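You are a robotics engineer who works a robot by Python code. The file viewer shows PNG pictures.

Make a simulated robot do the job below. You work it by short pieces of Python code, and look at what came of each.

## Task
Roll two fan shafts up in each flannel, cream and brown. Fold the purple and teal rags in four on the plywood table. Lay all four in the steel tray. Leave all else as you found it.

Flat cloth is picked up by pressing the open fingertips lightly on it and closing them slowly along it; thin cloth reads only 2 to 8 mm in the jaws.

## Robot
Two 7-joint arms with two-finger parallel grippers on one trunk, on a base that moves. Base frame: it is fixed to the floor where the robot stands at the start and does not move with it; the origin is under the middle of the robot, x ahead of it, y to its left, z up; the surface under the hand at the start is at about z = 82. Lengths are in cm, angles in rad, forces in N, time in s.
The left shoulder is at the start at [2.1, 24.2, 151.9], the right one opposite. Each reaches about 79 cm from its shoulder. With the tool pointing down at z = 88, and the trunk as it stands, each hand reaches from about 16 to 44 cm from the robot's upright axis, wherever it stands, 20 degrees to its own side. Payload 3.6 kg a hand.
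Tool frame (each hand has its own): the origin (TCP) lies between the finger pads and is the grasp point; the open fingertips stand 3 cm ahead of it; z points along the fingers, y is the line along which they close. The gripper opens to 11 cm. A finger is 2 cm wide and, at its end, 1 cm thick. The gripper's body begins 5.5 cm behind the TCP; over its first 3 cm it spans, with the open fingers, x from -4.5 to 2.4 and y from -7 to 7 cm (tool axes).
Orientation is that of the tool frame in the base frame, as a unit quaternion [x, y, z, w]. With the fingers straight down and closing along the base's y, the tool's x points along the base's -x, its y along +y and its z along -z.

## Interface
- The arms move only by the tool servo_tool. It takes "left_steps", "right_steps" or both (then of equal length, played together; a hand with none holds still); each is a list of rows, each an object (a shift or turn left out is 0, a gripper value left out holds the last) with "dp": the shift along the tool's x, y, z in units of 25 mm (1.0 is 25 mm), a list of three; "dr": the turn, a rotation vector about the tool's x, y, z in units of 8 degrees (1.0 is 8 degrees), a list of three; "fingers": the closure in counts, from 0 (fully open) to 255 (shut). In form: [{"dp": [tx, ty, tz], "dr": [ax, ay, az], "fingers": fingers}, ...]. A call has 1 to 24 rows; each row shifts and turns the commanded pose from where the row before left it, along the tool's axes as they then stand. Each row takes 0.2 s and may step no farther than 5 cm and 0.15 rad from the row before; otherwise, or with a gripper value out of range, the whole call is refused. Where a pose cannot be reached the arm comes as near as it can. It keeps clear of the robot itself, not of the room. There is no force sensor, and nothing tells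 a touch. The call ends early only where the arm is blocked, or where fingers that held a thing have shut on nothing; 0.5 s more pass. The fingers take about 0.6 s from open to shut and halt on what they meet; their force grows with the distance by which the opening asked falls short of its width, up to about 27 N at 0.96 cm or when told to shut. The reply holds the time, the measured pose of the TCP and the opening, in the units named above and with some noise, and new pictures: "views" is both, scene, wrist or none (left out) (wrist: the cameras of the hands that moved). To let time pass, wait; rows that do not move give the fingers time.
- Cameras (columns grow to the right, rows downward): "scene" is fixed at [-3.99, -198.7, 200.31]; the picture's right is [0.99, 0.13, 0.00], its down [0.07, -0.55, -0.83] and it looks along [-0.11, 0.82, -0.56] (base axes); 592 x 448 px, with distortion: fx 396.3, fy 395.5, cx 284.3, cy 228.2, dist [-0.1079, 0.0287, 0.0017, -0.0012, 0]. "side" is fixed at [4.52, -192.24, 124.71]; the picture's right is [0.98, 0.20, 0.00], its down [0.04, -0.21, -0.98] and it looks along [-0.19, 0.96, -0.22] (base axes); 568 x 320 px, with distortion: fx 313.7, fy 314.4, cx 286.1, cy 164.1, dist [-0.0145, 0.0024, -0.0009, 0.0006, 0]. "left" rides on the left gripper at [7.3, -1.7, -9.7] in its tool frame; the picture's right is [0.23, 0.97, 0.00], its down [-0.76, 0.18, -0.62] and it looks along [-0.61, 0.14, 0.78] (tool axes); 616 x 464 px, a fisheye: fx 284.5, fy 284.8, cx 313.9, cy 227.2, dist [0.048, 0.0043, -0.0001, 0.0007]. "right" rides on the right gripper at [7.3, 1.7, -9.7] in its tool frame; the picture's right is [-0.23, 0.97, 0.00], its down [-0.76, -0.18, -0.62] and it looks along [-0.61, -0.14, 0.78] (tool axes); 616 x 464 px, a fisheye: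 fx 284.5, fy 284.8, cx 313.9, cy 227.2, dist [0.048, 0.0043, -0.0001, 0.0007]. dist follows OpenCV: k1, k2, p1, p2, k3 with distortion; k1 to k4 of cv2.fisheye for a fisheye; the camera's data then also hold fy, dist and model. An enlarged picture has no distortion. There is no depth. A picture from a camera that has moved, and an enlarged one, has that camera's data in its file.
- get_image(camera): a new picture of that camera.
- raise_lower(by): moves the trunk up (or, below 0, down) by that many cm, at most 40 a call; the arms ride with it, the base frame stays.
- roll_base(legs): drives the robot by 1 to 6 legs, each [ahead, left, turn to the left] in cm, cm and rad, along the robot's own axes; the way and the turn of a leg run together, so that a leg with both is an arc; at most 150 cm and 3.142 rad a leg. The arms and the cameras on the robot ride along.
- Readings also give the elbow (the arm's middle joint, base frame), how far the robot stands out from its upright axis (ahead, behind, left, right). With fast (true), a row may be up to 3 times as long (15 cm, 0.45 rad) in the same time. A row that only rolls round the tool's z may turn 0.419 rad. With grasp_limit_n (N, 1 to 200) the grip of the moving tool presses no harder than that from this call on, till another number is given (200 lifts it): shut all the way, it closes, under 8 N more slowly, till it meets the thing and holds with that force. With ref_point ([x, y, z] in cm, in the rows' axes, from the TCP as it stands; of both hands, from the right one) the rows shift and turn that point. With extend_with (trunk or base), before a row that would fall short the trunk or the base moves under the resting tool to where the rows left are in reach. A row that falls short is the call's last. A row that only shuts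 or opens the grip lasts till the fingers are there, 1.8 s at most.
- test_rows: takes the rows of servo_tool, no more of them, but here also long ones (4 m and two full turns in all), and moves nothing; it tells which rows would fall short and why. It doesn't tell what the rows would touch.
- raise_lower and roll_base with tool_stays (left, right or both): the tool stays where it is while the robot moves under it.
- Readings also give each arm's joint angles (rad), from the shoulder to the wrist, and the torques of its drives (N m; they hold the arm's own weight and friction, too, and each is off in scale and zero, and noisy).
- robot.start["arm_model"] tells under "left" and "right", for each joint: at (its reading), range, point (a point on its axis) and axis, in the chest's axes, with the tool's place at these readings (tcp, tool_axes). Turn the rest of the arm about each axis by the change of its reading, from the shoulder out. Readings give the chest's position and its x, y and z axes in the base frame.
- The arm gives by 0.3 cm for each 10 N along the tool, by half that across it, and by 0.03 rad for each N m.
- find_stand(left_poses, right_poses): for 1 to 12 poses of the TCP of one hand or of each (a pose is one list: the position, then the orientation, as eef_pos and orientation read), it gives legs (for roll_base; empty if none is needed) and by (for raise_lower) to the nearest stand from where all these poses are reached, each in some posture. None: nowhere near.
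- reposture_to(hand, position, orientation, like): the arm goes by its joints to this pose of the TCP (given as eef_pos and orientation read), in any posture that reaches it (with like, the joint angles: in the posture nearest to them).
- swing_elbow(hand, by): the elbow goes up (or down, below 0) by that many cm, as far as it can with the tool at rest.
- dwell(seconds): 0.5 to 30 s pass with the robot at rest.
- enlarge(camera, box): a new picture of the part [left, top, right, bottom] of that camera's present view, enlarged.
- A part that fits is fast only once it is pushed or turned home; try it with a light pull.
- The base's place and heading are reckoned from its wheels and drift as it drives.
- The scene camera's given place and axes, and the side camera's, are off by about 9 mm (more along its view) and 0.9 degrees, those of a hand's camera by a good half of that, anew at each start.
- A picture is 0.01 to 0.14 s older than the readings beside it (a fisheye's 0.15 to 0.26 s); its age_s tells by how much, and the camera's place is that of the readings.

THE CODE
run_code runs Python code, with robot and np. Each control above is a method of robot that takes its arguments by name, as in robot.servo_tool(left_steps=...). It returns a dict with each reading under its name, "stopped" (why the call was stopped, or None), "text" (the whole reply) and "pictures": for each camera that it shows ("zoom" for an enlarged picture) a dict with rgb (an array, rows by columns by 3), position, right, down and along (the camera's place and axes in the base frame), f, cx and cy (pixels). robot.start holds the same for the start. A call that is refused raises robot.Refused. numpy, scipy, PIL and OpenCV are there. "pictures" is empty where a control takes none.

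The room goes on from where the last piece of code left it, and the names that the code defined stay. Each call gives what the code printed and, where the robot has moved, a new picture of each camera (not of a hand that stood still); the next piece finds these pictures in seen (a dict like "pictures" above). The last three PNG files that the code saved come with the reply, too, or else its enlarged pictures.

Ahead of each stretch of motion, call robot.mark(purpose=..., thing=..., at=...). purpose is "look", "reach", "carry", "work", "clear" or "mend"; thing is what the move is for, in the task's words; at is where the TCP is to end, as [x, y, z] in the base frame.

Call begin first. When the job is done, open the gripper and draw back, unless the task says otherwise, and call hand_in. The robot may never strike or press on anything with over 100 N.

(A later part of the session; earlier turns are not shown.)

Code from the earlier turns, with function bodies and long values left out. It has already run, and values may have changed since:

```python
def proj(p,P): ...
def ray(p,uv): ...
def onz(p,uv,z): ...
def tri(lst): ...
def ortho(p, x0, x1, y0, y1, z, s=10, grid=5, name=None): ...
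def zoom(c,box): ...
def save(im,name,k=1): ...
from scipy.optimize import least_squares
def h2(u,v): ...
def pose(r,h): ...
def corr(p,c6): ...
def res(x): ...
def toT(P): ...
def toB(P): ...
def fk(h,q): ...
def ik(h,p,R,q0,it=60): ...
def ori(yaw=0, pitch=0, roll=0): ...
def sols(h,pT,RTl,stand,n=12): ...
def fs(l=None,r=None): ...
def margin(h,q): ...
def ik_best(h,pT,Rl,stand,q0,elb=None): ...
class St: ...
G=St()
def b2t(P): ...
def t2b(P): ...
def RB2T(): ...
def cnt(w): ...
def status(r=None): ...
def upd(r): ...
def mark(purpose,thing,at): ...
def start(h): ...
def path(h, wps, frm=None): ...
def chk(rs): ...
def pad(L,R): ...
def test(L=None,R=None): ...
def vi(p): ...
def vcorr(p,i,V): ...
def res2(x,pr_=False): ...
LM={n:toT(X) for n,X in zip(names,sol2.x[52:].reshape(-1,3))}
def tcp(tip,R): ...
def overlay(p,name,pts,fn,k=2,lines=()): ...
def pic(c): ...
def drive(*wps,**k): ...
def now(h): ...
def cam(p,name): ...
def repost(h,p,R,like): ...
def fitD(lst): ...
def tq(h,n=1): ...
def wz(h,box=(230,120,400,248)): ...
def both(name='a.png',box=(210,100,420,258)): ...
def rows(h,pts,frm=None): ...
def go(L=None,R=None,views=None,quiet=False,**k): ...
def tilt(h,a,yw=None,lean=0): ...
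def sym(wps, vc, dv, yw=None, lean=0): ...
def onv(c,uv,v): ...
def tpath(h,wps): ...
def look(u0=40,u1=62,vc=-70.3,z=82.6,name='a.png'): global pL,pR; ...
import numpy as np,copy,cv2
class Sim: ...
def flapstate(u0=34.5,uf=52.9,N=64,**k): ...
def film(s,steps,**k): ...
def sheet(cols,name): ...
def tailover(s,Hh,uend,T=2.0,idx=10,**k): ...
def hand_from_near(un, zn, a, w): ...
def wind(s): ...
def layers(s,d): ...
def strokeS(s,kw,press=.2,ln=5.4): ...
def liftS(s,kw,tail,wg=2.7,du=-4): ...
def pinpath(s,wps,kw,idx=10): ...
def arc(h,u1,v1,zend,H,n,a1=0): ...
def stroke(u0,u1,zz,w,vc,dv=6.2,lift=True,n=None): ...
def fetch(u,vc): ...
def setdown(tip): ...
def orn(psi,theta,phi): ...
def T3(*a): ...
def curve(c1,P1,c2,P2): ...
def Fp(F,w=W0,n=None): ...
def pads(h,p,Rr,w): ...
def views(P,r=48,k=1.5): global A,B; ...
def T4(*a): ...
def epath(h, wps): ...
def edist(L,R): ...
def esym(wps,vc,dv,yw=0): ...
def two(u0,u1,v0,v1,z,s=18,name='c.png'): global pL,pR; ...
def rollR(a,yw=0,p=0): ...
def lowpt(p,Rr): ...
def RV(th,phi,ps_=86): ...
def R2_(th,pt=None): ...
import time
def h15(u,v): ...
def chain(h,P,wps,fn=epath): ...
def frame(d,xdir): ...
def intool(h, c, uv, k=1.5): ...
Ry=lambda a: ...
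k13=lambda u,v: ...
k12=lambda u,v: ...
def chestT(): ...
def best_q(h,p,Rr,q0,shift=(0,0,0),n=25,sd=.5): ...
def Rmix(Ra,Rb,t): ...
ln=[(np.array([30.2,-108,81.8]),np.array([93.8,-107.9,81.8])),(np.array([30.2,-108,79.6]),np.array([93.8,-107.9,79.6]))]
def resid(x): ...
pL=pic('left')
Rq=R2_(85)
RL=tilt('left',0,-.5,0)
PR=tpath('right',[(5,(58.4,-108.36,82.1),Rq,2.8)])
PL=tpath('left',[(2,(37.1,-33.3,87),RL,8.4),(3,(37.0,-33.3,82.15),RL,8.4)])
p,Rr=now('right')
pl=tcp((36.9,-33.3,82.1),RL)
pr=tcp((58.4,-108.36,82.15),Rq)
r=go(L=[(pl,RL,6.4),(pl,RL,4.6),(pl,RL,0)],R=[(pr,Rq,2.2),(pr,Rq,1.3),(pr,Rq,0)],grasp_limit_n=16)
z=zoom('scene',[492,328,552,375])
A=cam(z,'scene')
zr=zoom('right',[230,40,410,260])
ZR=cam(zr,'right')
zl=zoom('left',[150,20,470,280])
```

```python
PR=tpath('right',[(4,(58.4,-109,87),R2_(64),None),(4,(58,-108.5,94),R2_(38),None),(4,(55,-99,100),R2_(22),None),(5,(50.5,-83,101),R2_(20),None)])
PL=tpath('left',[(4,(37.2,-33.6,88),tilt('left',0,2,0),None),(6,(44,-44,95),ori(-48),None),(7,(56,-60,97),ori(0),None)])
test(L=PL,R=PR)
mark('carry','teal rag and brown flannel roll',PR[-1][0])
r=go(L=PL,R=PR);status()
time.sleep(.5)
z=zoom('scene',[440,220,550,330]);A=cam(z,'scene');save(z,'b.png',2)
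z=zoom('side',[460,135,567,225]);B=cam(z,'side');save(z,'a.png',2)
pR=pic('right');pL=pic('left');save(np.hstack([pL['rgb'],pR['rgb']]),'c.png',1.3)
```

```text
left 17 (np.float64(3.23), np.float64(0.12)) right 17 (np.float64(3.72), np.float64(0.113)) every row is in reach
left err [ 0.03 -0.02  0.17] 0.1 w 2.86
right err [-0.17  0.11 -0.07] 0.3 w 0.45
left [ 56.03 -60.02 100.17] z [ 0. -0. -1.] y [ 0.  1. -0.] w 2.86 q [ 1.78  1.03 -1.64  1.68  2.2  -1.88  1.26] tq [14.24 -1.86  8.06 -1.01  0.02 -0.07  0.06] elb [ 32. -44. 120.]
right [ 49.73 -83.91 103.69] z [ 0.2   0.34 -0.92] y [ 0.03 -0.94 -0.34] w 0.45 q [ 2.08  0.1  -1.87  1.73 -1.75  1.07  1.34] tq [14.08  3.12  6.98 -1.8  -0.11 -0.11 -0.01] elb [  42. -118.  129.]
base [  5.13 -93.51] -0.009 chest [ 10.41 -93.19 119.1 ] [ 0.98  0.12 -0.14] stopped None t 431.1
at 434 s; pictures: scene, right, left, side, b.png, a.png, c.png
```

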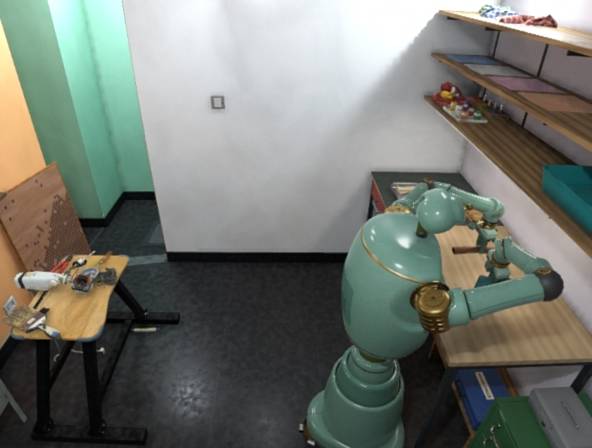

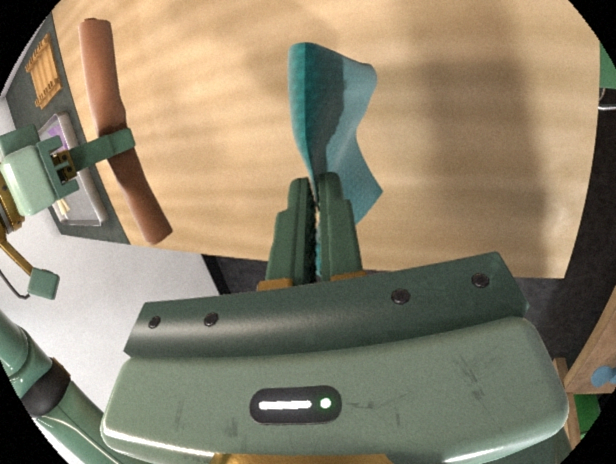

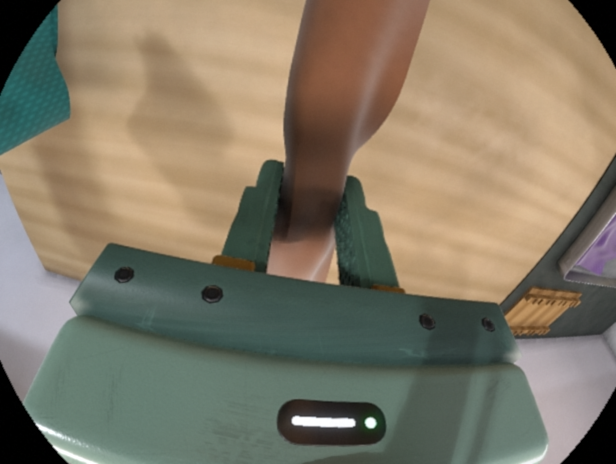

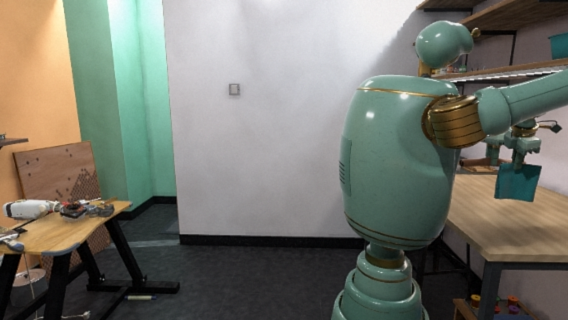

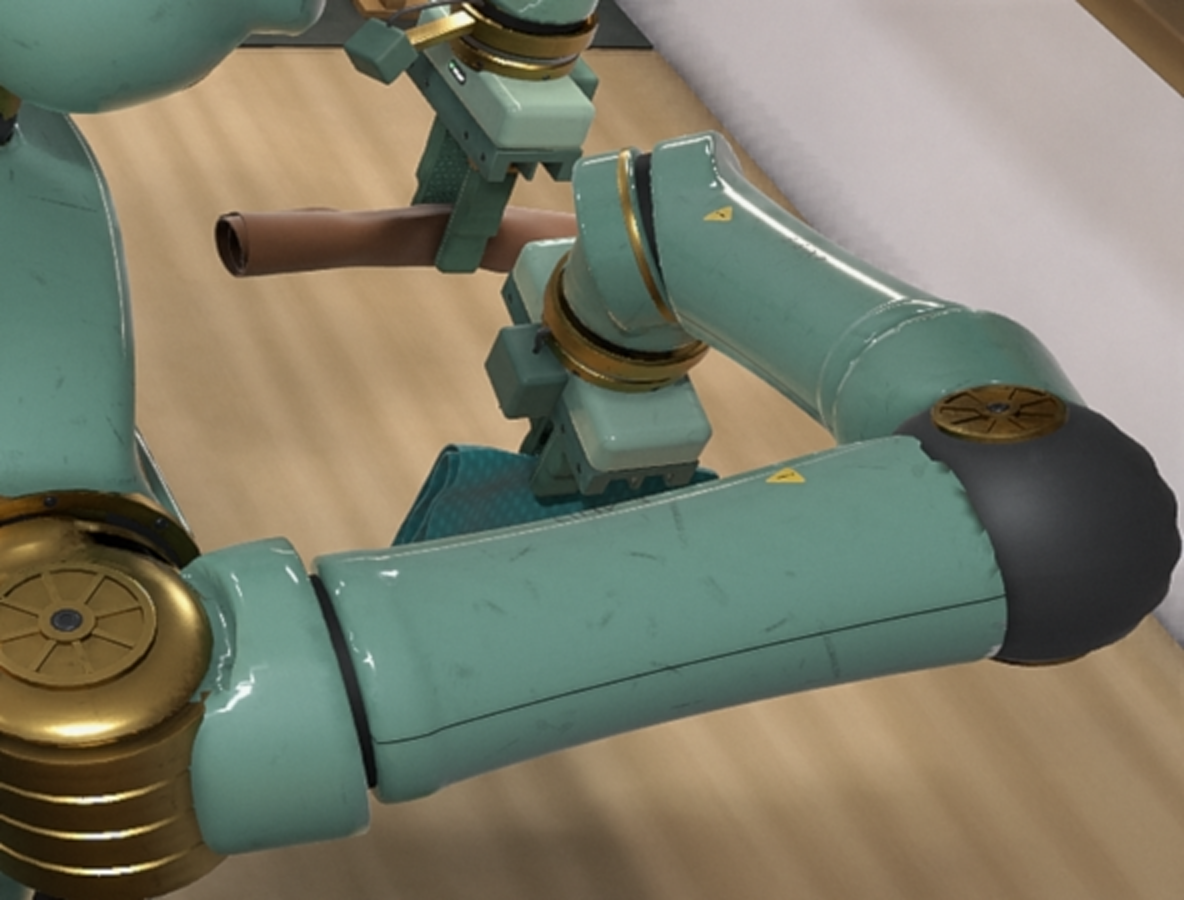

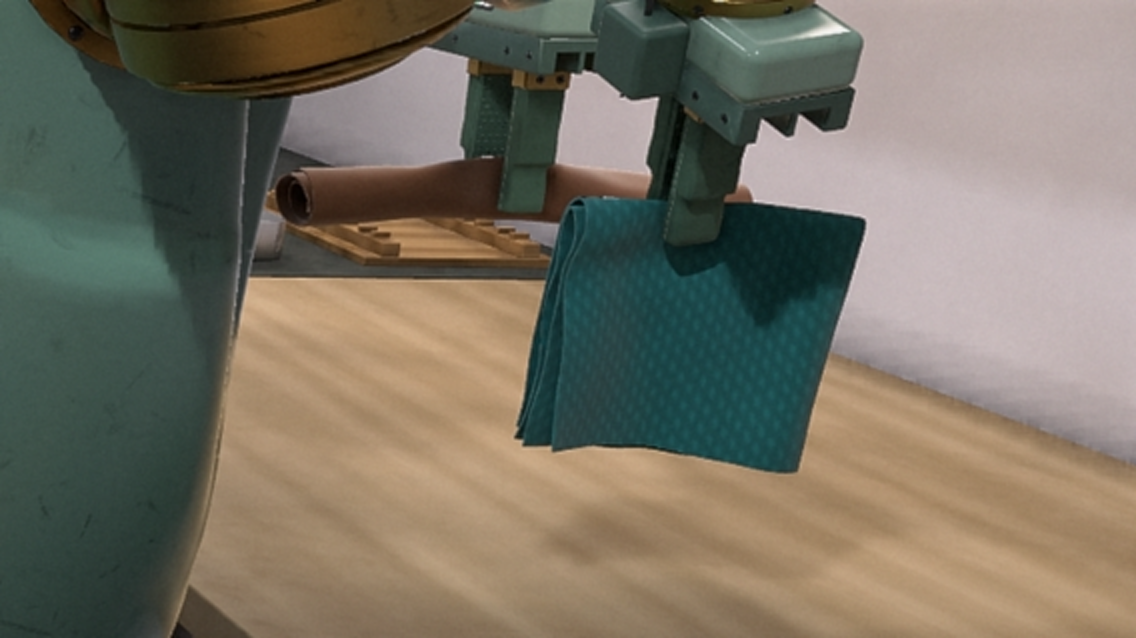

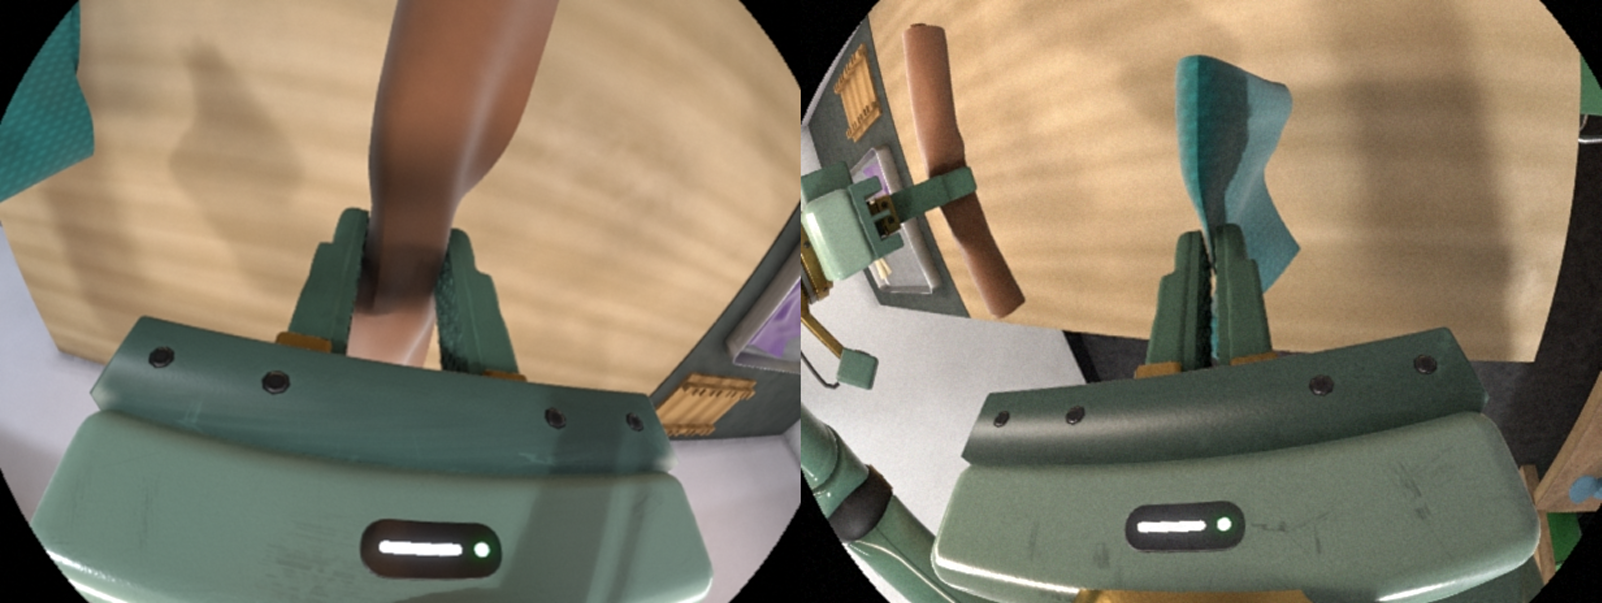

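```python
mark('carry','teal rag and brown flannel roll',(46,-4,103.7))
r=drive((2.3,-14,-0.012));status()
pR=pic('right');pL=pic('left');save(pR,'a.png',2);save(pL,'c.png',2)
z=zoom('side',[385,125,465,180]);B=cam(z,'side');save(z,'b.png',2)
```

```text
left [ 54.31   3.45 100.22] z [-0.  0. -1.] y [0. 1. 0.] w 0.0 q [ 1.78  1.02 -1.64  1.68  2.21 -1.89  1.27] tq [12.44 -1.27  7.28 -0.72 -0.04  0.01  0.01] elb [ 30.  19. 120.]
right [ 47.9  -20.5  103.67] z [ 0.2   0.34 -0.92] y [ 0.02 -0.94 -0.35] w 0.45 q [ 2.08  0.1  -1.87  1.73 -1.75  1.07  1.34] tq [14.63  3.49  6.68 -1.68 -0.19 -0.15 -0.01] elb [ 40. -55. 129.]
base [  3.19 -29.54] -0.011 chest [  8.56 -29.6  119.12] [ 0.98  0.12 -0.14] stopped stopped in leg 1: the held thing left the tool; the commanded pose is now the measured one t 455.8
at 459 s; pictures: scene, right, left, side, a.png, c.png, b.png
```

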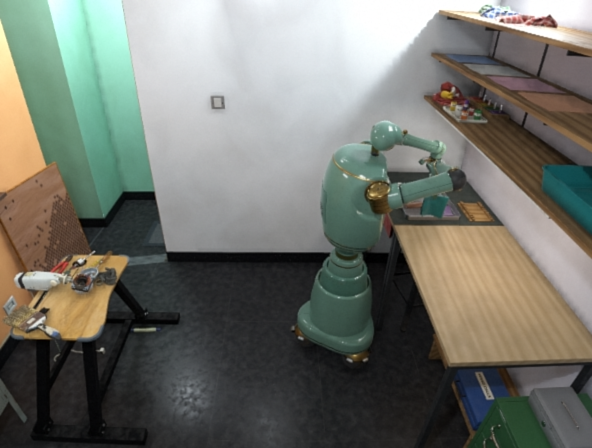

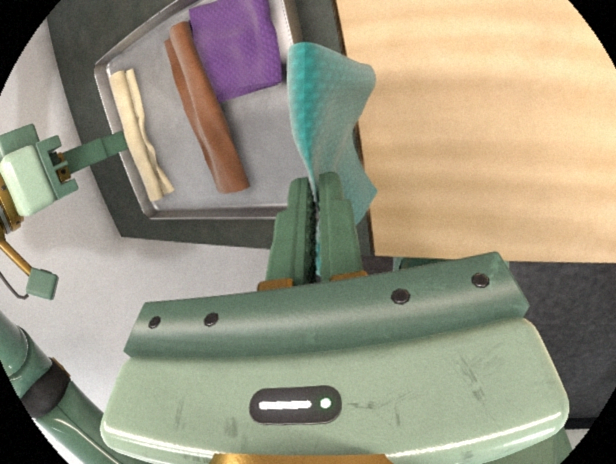

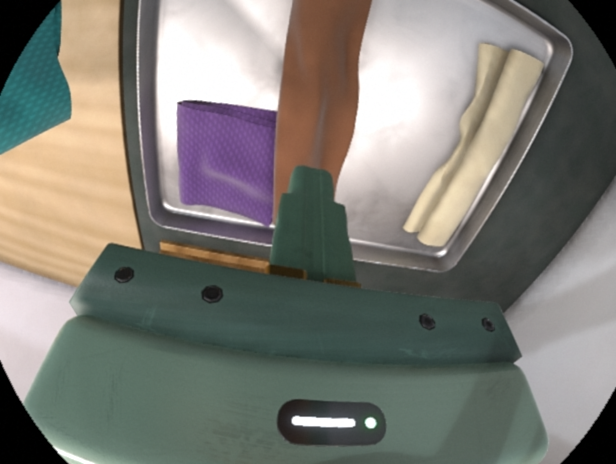

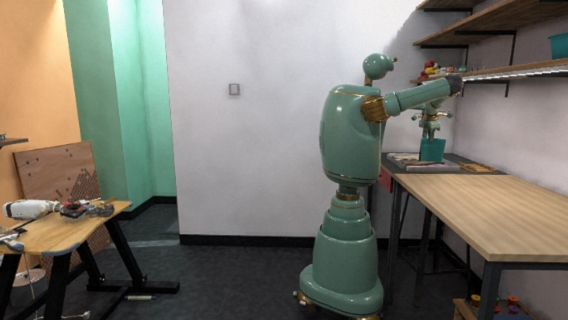

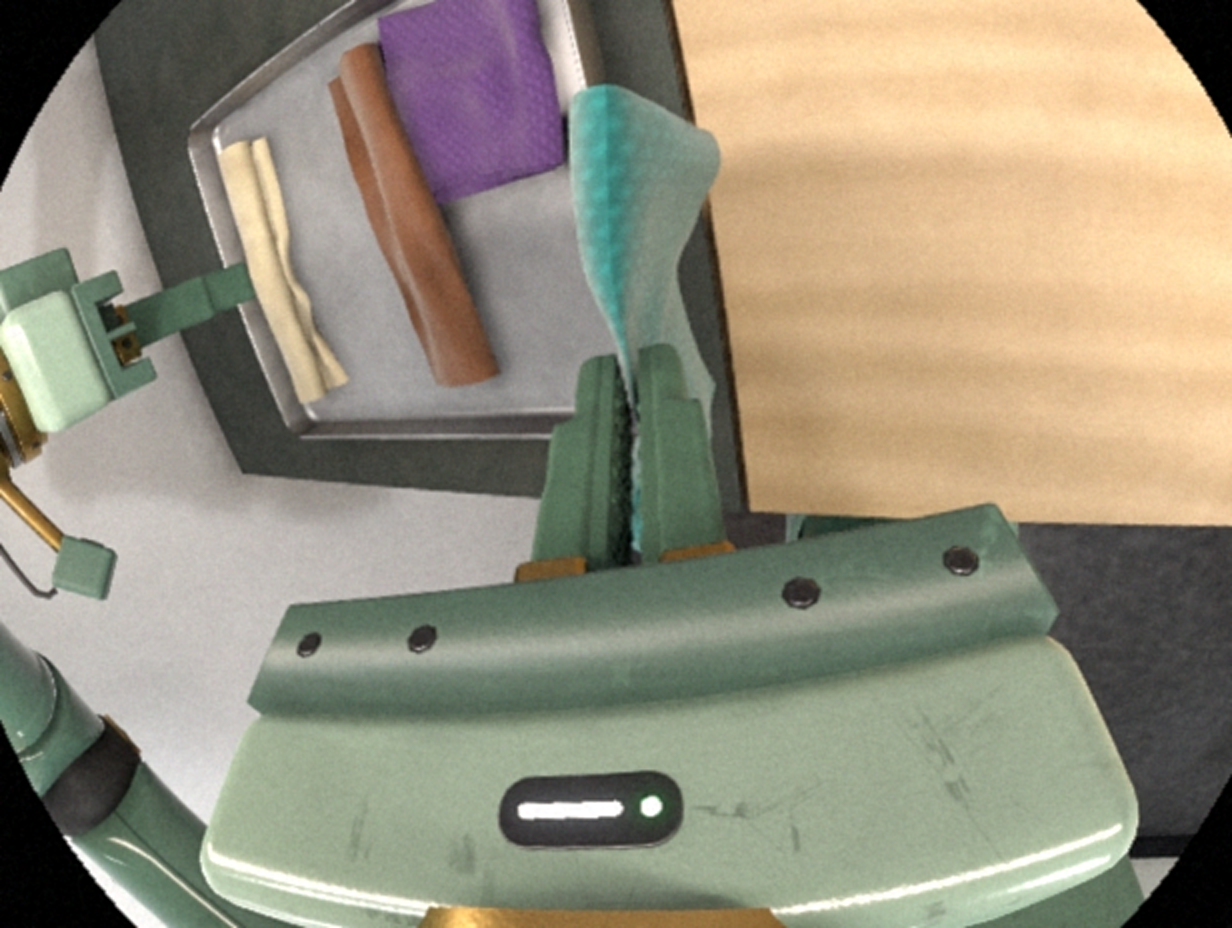

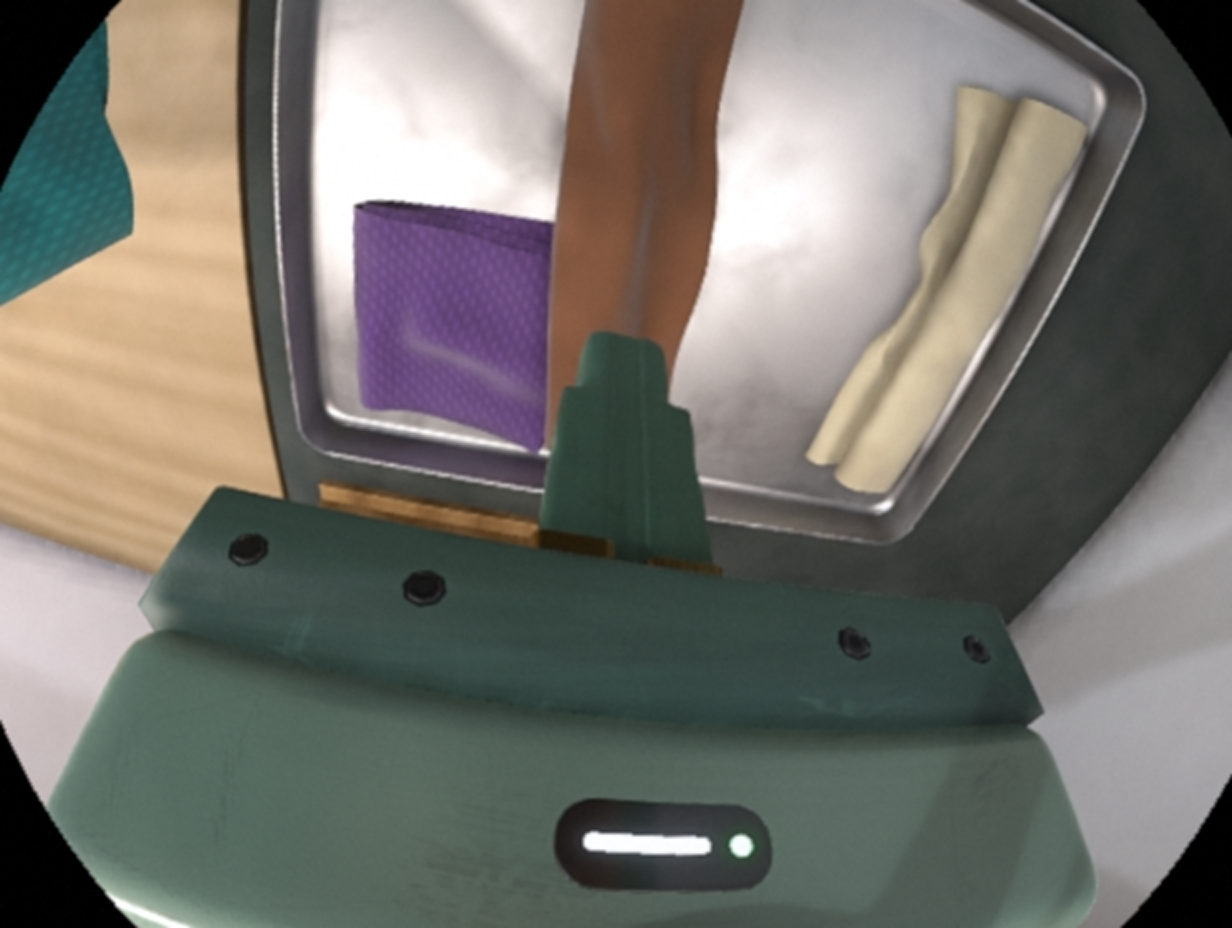

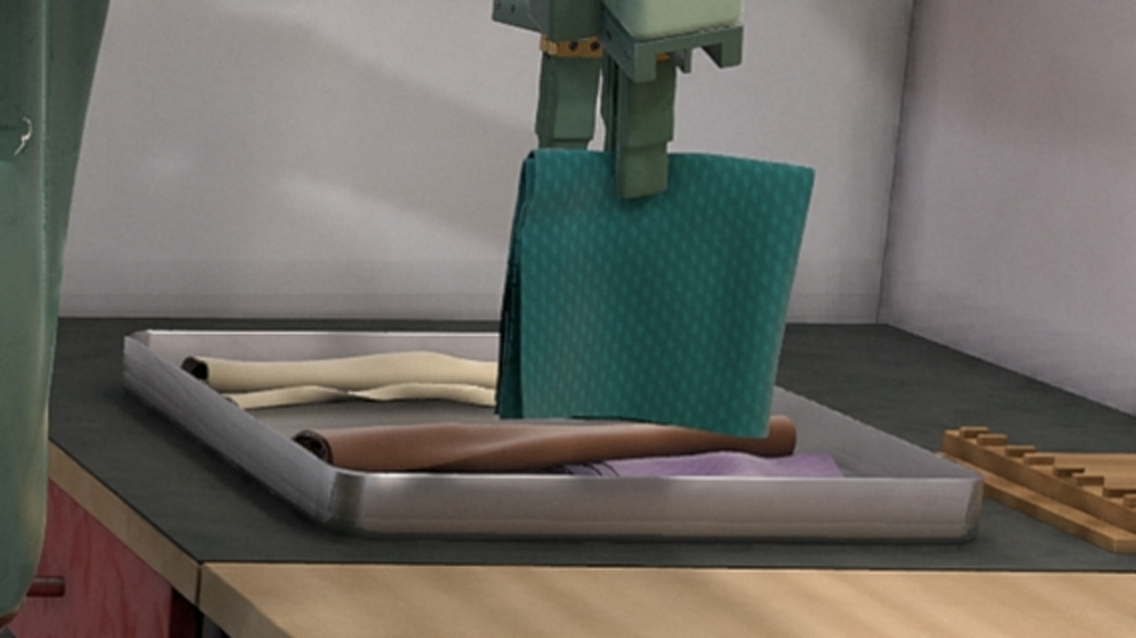

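```python
print(r['text'][:400])
D0=G.D.copy()
def resid(x):
    G.D=x;cl=cam(pL,'left');cr=cam(pR,'right');r=[]
    r+=list(onz(cr,h2(750,511),81.8)[0][:2]-[30.07,-16.1])+list(.4*(onz(cr,h2(243,472),81.8)[0][:2]-LM['T4'][:2]))
    r+=list(onz(cl,h2(322,485),82.55)[0][:2]-[74.85,-12.5])
    for uv in[(246,100),(258,320),(290,495)]:
        P=onz(cl,h2(*uv),81.8)[0];r.append(P[1]-np.interp(P[0],[30,94],[-15.94,-16.58]))
    for uv in[(900,517),(1220,526)]: r.append(onz(cr,h2(*uv),81.8)[0][0]-30.07)
    return np.r_[r,(x[2]-D0[2])/.02]
s=least_squares(resid,D0,x_scale=[1,1,.01],loss='soft_l1',f_scale=.3);G.D=s.x.copy();G.cmd={};print(D0,G.D,np.round(resid(s.x),2))
status()
two(35,72,-14,30,83.3,s=15)
zr=zoom('right',[150,10,270,210]);ZR=cam(zr,'right');save(zr,'a.png',2)
z=zoom('side',[398,152,448,172]);B=cam(z,'side');save(z,'b.png',2)
```

```text
time_s: 455.8
left_eef_pos: [52.77, 12.93, 100.32]
left_orientation: [-0.066, 0.998, 0.001, -0.001]
left_grip_width: 0.0
left_joint angles: [1.78, 1.025, -1.642, 1.679, 2.206, -1.885, 1.267]
left_joint torques: [12.44, -1.27, 7.28, -0.72, -0.04, 0.01, 0.01]
left_elbow: [26.41, 24.91, 119.89]
right_eef_pos: [49.74, -12.11, 104.04]
right_orientation: [0.977, 0.061, 0.088, -0.182]
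right_grip_width: 0
[ 0.4  -1.56  0.  ] [-0.66 -0.6   0.  ] [-0.04 -0.25  0.18 -0.2   0.09 -0.18  0.1   0.1   0.33  0.01 -0.13 -0.  ]
left [ 53.26   4.4  100.22] z [-0.  0. -1.] y [0. 1. 0.] w 0.0 q [ 1.78  1.02 -1.64  1.68  2.21 -1.89  1.27] tq [12.44 -1.27  7.28 -0.72 -0.04  0.01  0.01] elb [ 29.  20. 120.]
right [ 46.85 -19.54 103.67] z [ 0.2   0.34 -0.92] y [ 0.02 -0.94 -0.35] w 0.45 q [ 2.08  0.1  -1.87  1.73 -1.75  1.07  1.34] tq [14.63  3.49  6.68 -1.68 -0.19 -0.15 -0.01] elb [ 39. -54. 129.]
base [  2.13 -28.58] -0.012 chest [  7.5  -28.64 119.12] [ 0.98  0.12 -0.14] stopped stopped in leg 1: the held thing left the tool; the commanded pose is now the measured one t 455.8
at 459 s; pictures: c.png, a.png, b.png
```

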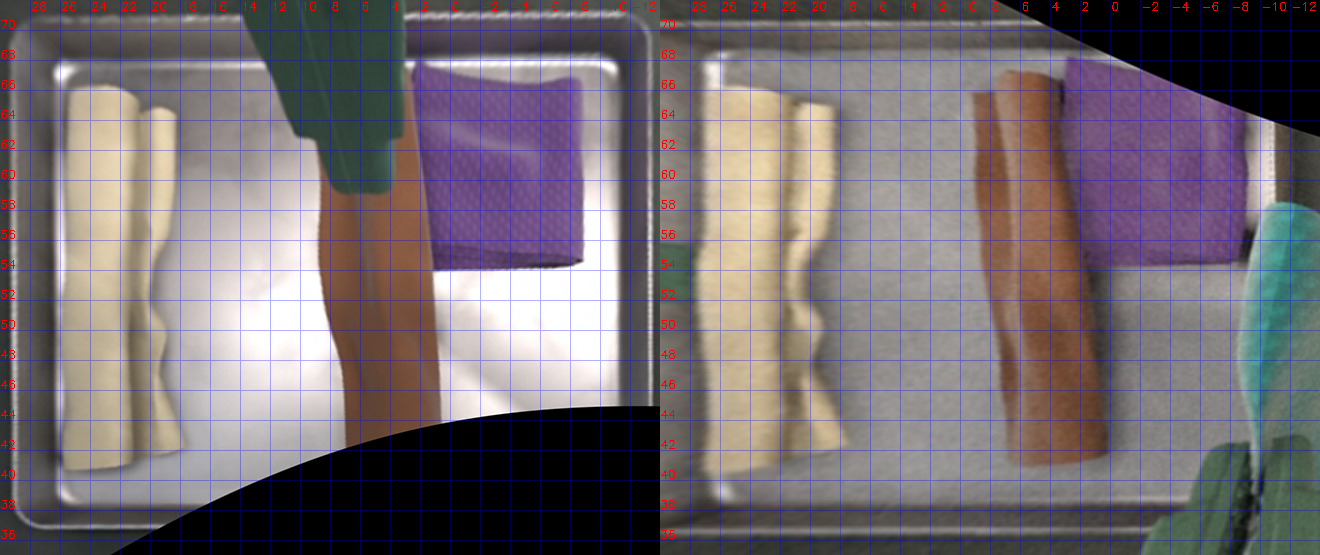

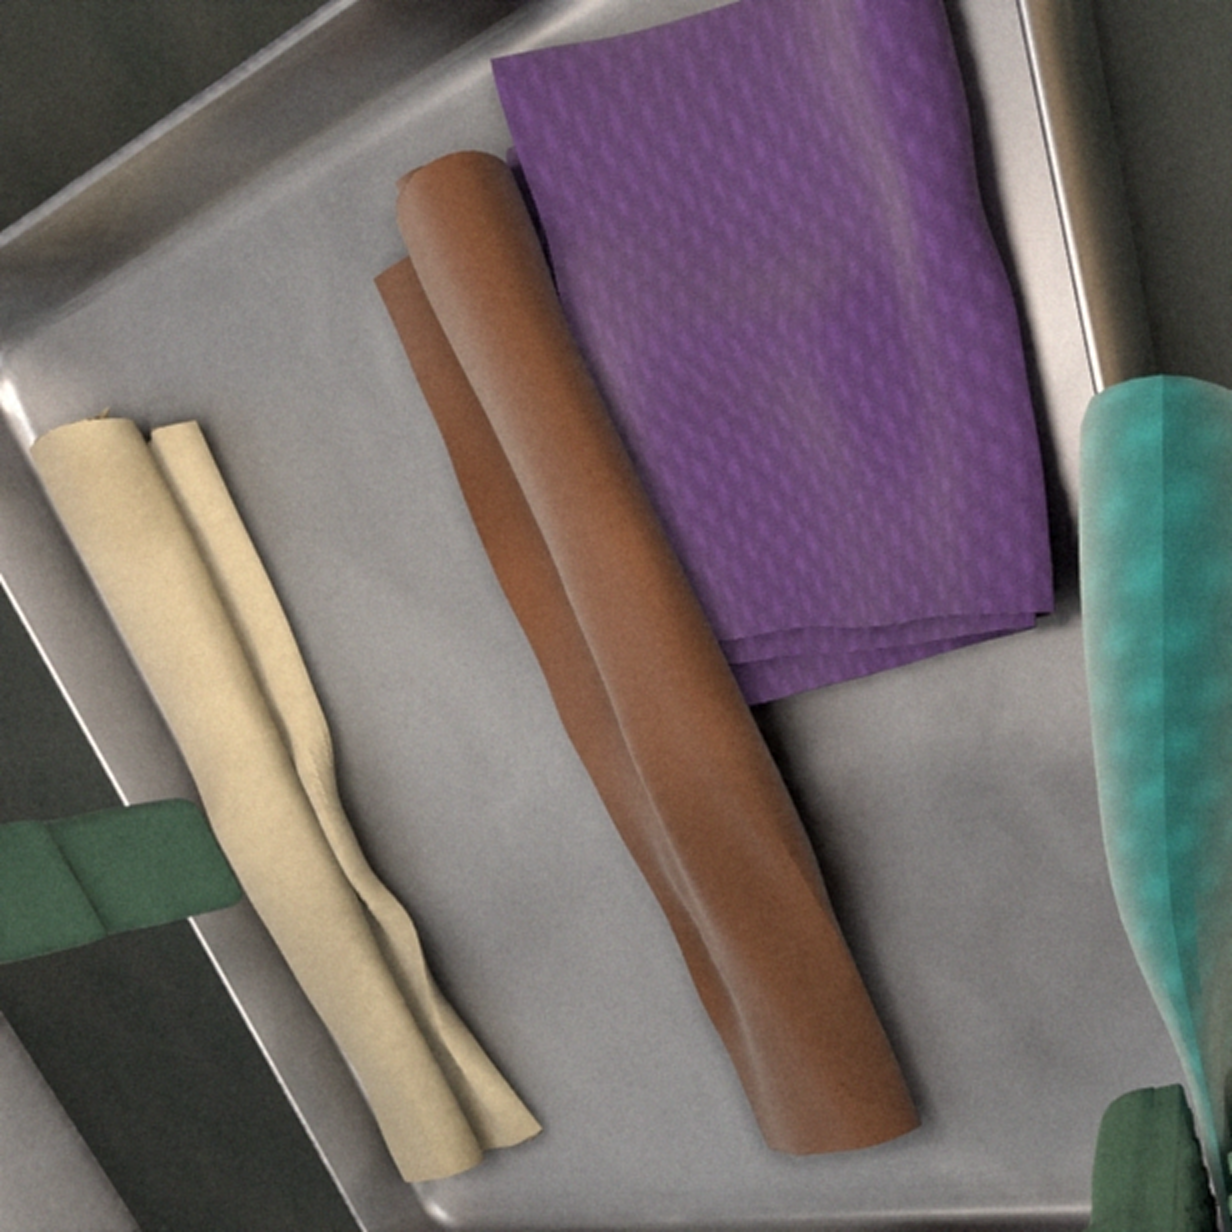

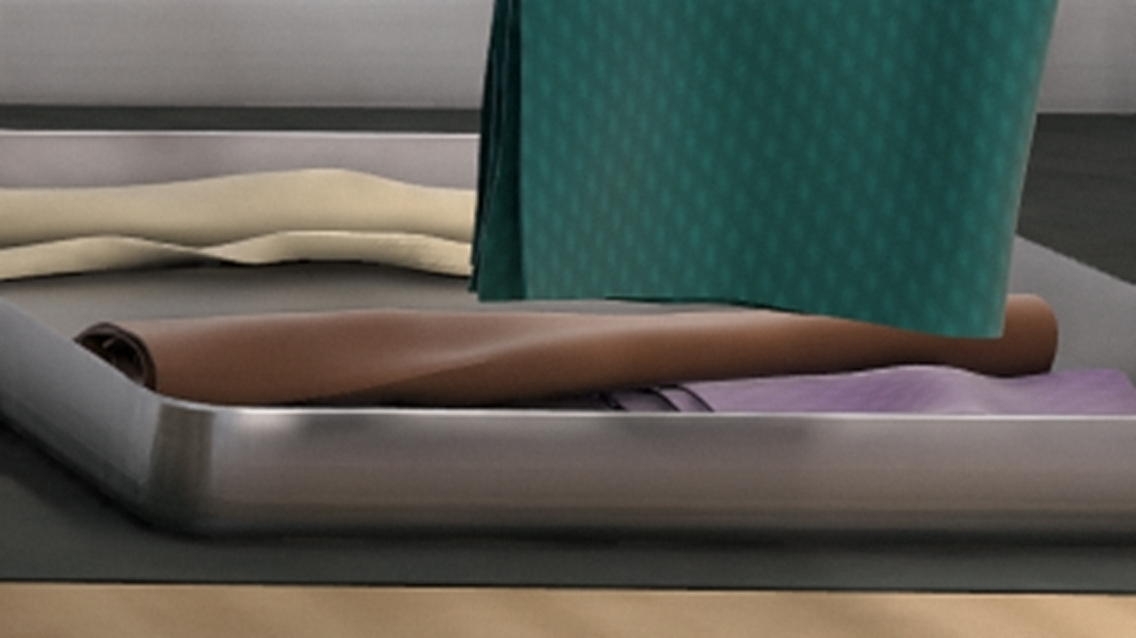

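```python
RL=ori(4.5)
PL=tpath('left',[(4,(52.6,4.5,88),RL,9),(3,(52.6,4.5,82.4),RL,9)])
test(L=PL)
mark('mend','brown flannel roll',PL[-1][0])
r=go(L=PL,grasp_limit_n=200);status()
zl=zoom('left',[130,0,490,300]);ZL=cam(zl,'left');save(zl,'c.png',1.5)
zr=zoom('right',[150,10,290,210]);ZR=cam(zr,'right');save(zr,'a.png',1.5)
```

```text
left 7 (np.float64(2.51), np.float64(0.021)) every row is in reach
left err [-0.04 -0.08 -0.06] 0.3 w 9.06
left [52.56  4.42 85.34] z [-0.  0. -1.] y [-0.08  1.    0.  ] w 9.06 q [ 1.45  0.98 -1.66  1.6   1.85 -1.51  1.19] tq [12.26  1.33  6.7  -0.22  0.04 -0.02  0.  ] elb [ 29.  19. 113.]
right [ 46.85 -19.55 103.67] z [ 0.2   0.34 -0.92] y [ 0.02 -0.94 -0.35] w 0.45 q [ 2.08  0.1  -1.87  1.73 -1.75  1.07  1.34] tq [14.44  3.32  6.79 -1.74 -0.16 -0.18  0.01] elb [ 39. -54. 129.]
base [  2.13 -28.58] -0.012 chest [  7.5  -28.66 119.12] [ 0.98  0.12 -0.14] stopped None t 461.1
at 461 s; pictures: scene, left, side, c.png, a.png
```

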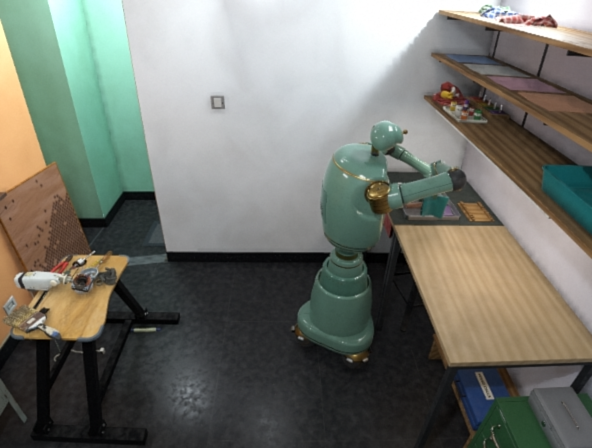

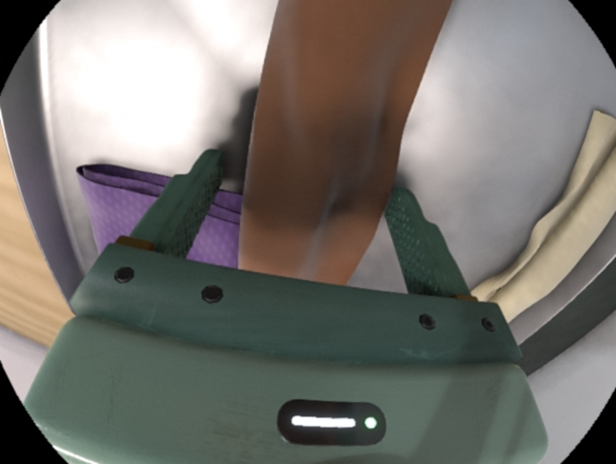

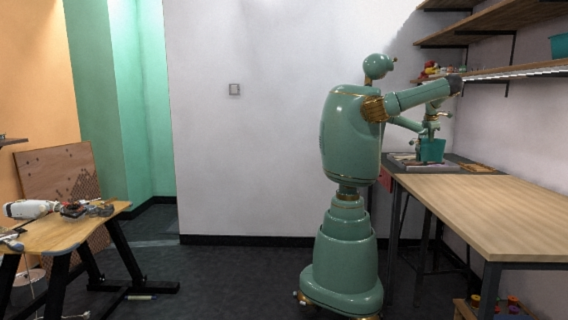

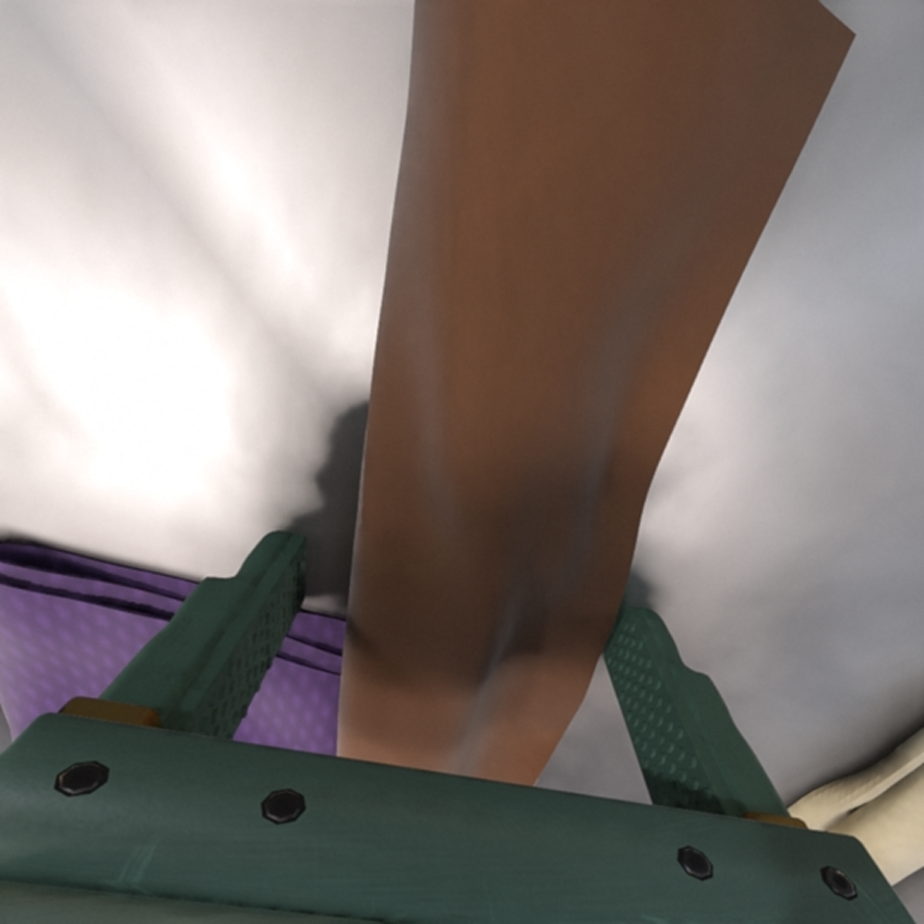

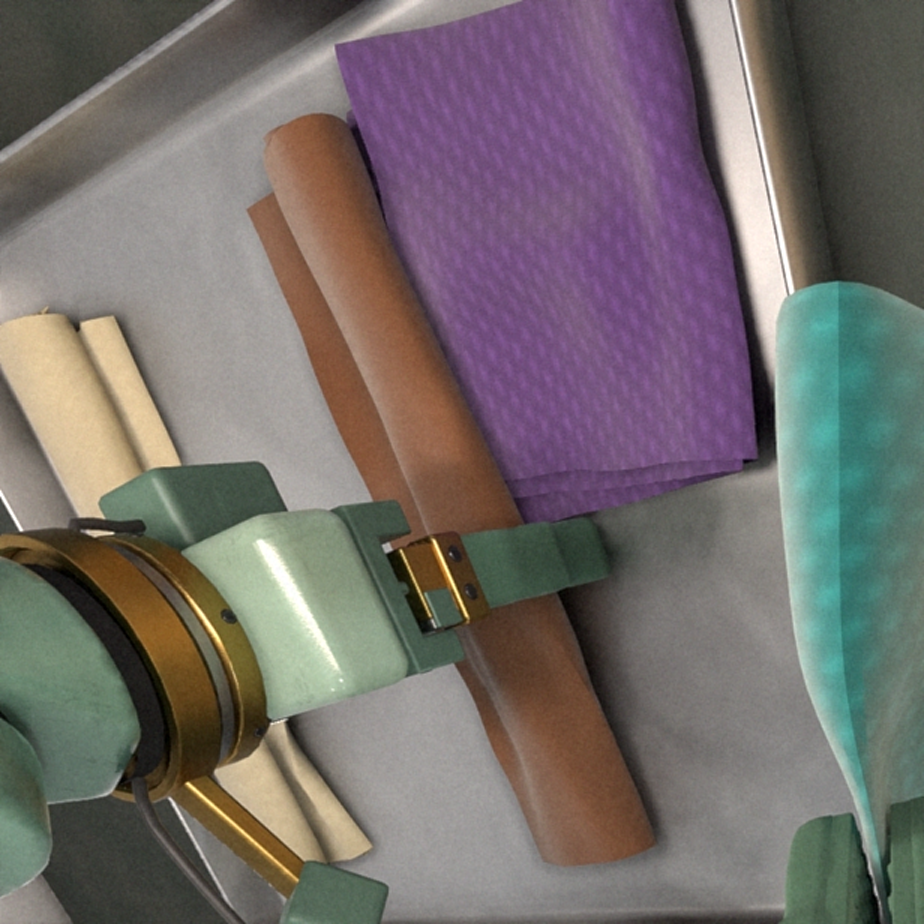

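```python
pl=tcp((52.45,3.9,82.35),RL)
r=go(L=[(tcp((52.5,4.3,82.35),RL),RL,7),(pl,RL,5),(pl,RL,0)])
print(r['left_grip_width'])
if r['left_grip_width']>1.4:
    PL=tpath('left',[(2,(52.45,4.1,85),RL,None),(3,(52.0,8.0,87.3),ori(1.5,0,-8),None)])
    mark('mend','brown flannel roll',(51.7,13.3,85.8))
    r=go(L=PL)
status()
zl=zoom('left',[130,0,490,300]);ZL=cam(zl,'left');save(zl,'c.png',1.5)
zr=zoom('right',[110,10,270,210]);ZR=cam(zr,'right');save(zr,'a.png',1.5)
z=zoom('side',[392,145,452,172]);B=cam(z,'side');save(z,'b.png',2)
```

```text
left err [-0.   -0.03  0.04] 0.4 w 2.76
2.76
left err [-0.02 -0.02  0.03] 0.4 w 2.73
left [51.97  8.39 90.3 ] z [ 0.   -0.14 -0.99] y [-0.03  0.99 -0.14] w 2.73 q [ 1.49  1.13 -1.57  1.6   2.05 -1.55  0.95] tq [12.91  1.43  8.1  -0.03  0.12  0.08  0.06] elb [ 26.  22. 115.]
right [ 46.87 -19.57 103.67] z [ 0.2   0.34 -0.92] y [ 0.02 -0.94 -0.35] w 0.45 q [ 2.08  0.1  -1.87  1.73 -1.75  1.07  1.34] tq [14.69  3.35  6.79 -1.6  -0.17 -0.24  0.02] elb [ 39. -54. 129.]
base [  2.13 -28.58] -0.012 chest [  7.53 -28.67 119.12] [ 0.98  0.12 -0.14] stopped None t 465.0
at 467 s; pictures: scene, left, side, c.png, a.png, b.png
```

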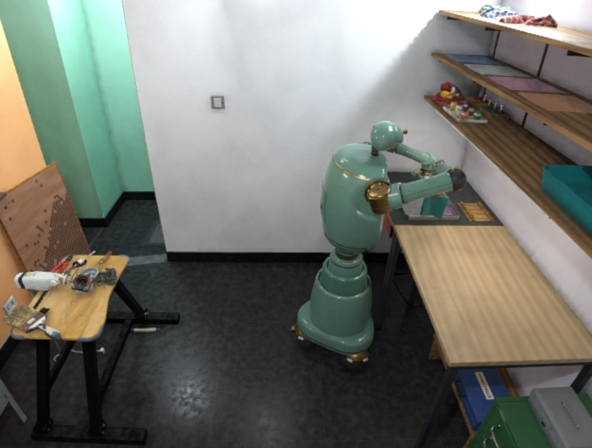

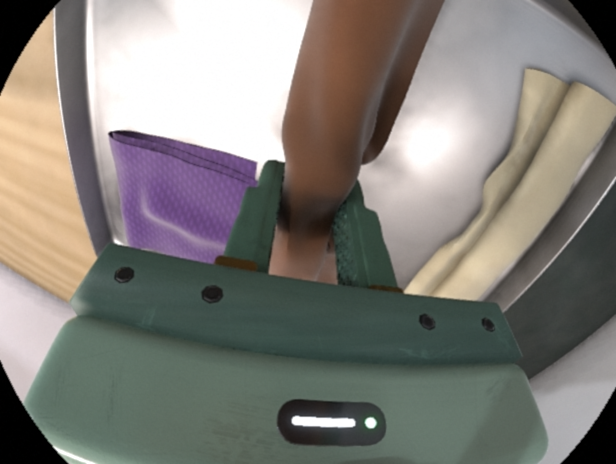

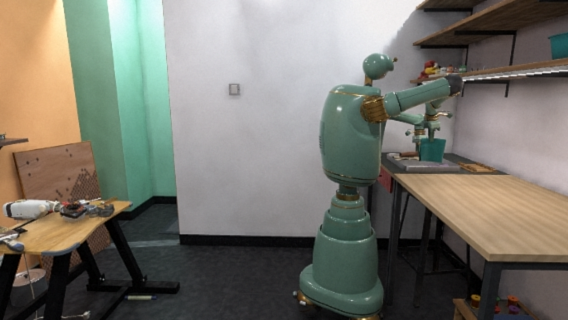

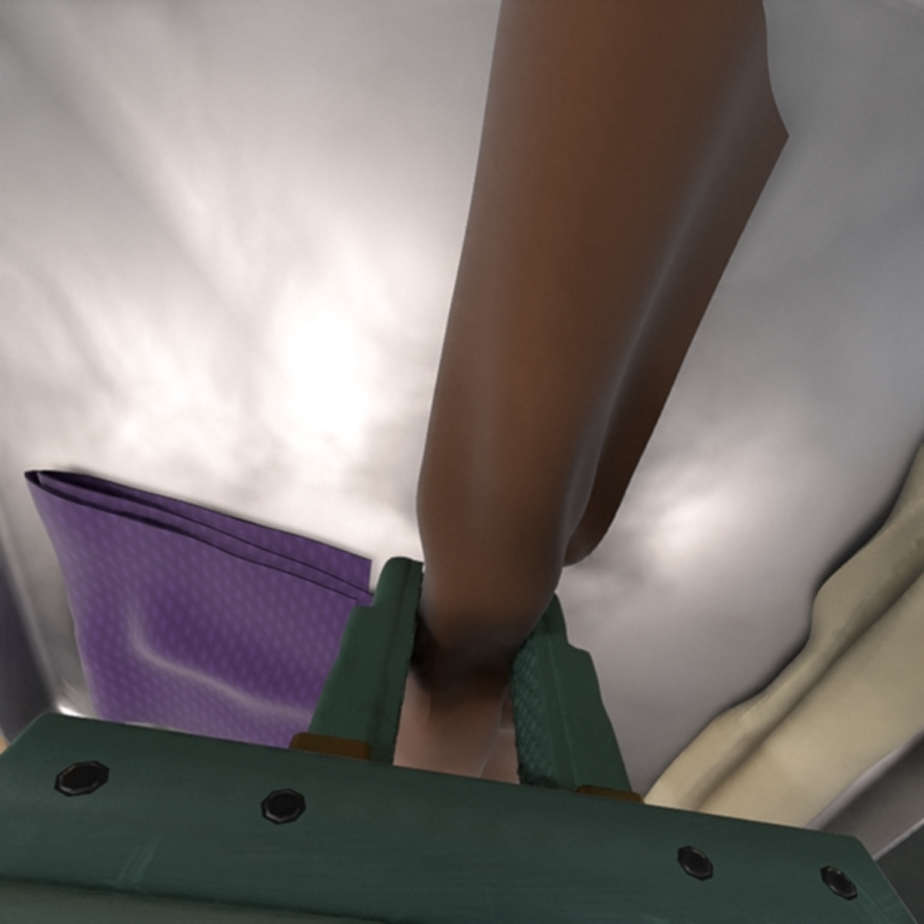

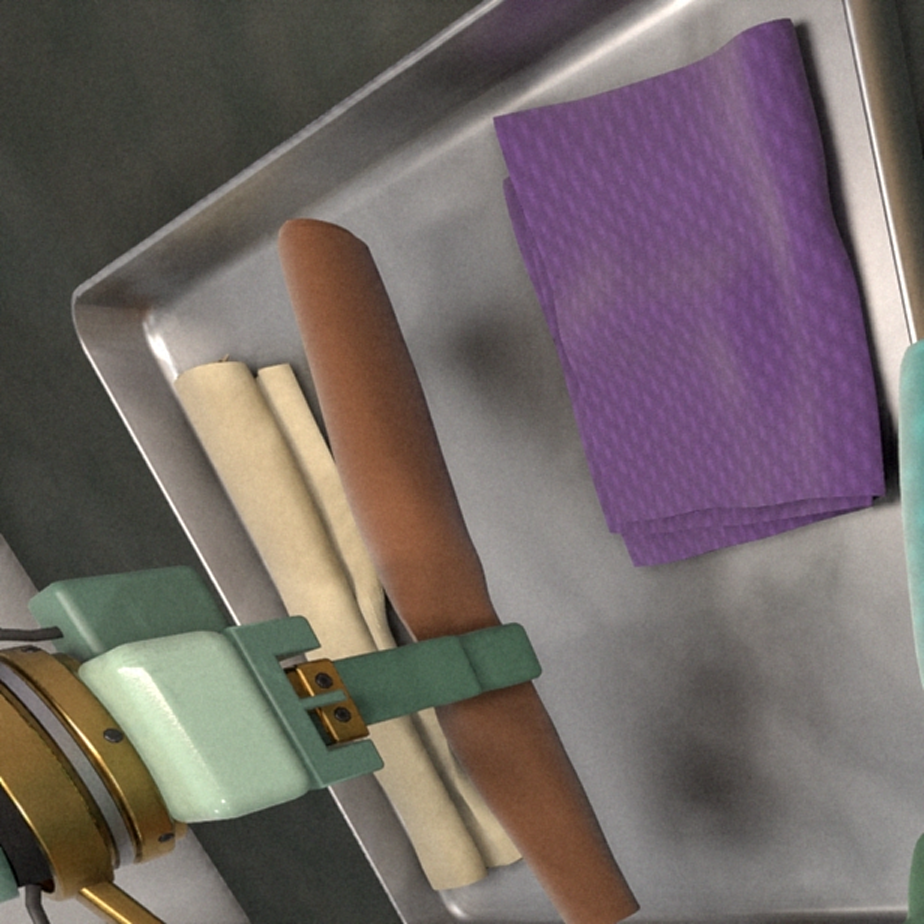

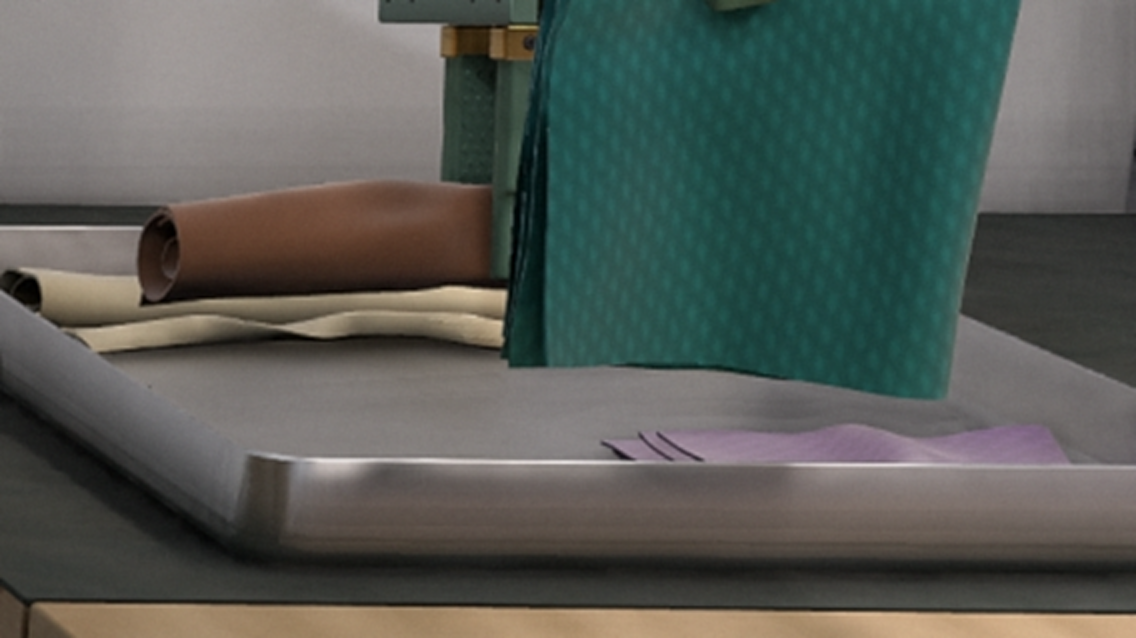

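```python
PL=tpath('left',[(3,(51.8,9.2,85.0),ori(0,0,-24),None),(3,(51.7,12.0,83.35),ori(0,0,-26),None),(2,(51.7,13.4,83.15),ori(0,0,-24),None),(1,(51.7,13.4,83.4),ori(0,0,-22),4.2),(2,(51.7,13.6,83.8),ori(0,0,-17),5.6),(2,(51.5,14.2,88),ori(0,0,-10),None),(4,(49,16,97),ori(0,0,0),None)])
test(L=PL)
mark('mend','brown flannel roll',PL[7][0])
r=go(L=PL);status()
two(35,72,-14,30,83.3,s=15)
zr=zoom('right',[90,10,270,220]);ZR=cam(zr,'right');save(zr,'a.png',1.8)
z=zoom('side',[388,148,438,172]);B=cam(z,'side');save(z,'b.png',2)
```

```text
left 17 (np.float64(2.6), np.float64(0.093)) every row is in reach
left err [  2.98  -7.54 -10.  ] 9.2 w 0.0
STOPPED stopped in row 1 (left hand): the held thing left the tool; the commanded pose is now the measured one []
left [51.98  8.46 90.  ] z [ 0.   -0.16 -0.99] y [-0.03  0.99 -0.16] w 0.0 q [ 1.48  1.13 -1.56  1.59  2.06 -1.53  0.92] tq [11.15  1.77  7.05 -0.47  0.    0.13 -0.03] elb [ 25.  22. 115.]
right [ 46.84 -19.54 103.67] z [ 0.2   0.34 -0.92] y [ 0.02 -0.94 -0.35] w 0.45 q [ 2.08  0.1  -1.87  1.73 -1.75  1.07  1.34] tq [14.68  3.48  6.76 -1.71 -0.2  -0.2   0.  ] elb [ 39. -54. 129.]
base [  2.13 -28.58] -0.012 chest [  7.49 -28.64 119.12] [ 0.98  0.12 -0.14] stopped stopped in row 1 (left hand): the held thing left the tool; the commanded pose is now the measured one t 469.2
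at 469 s; pictures: scene, left, side, c.png, a.png, b.png
```

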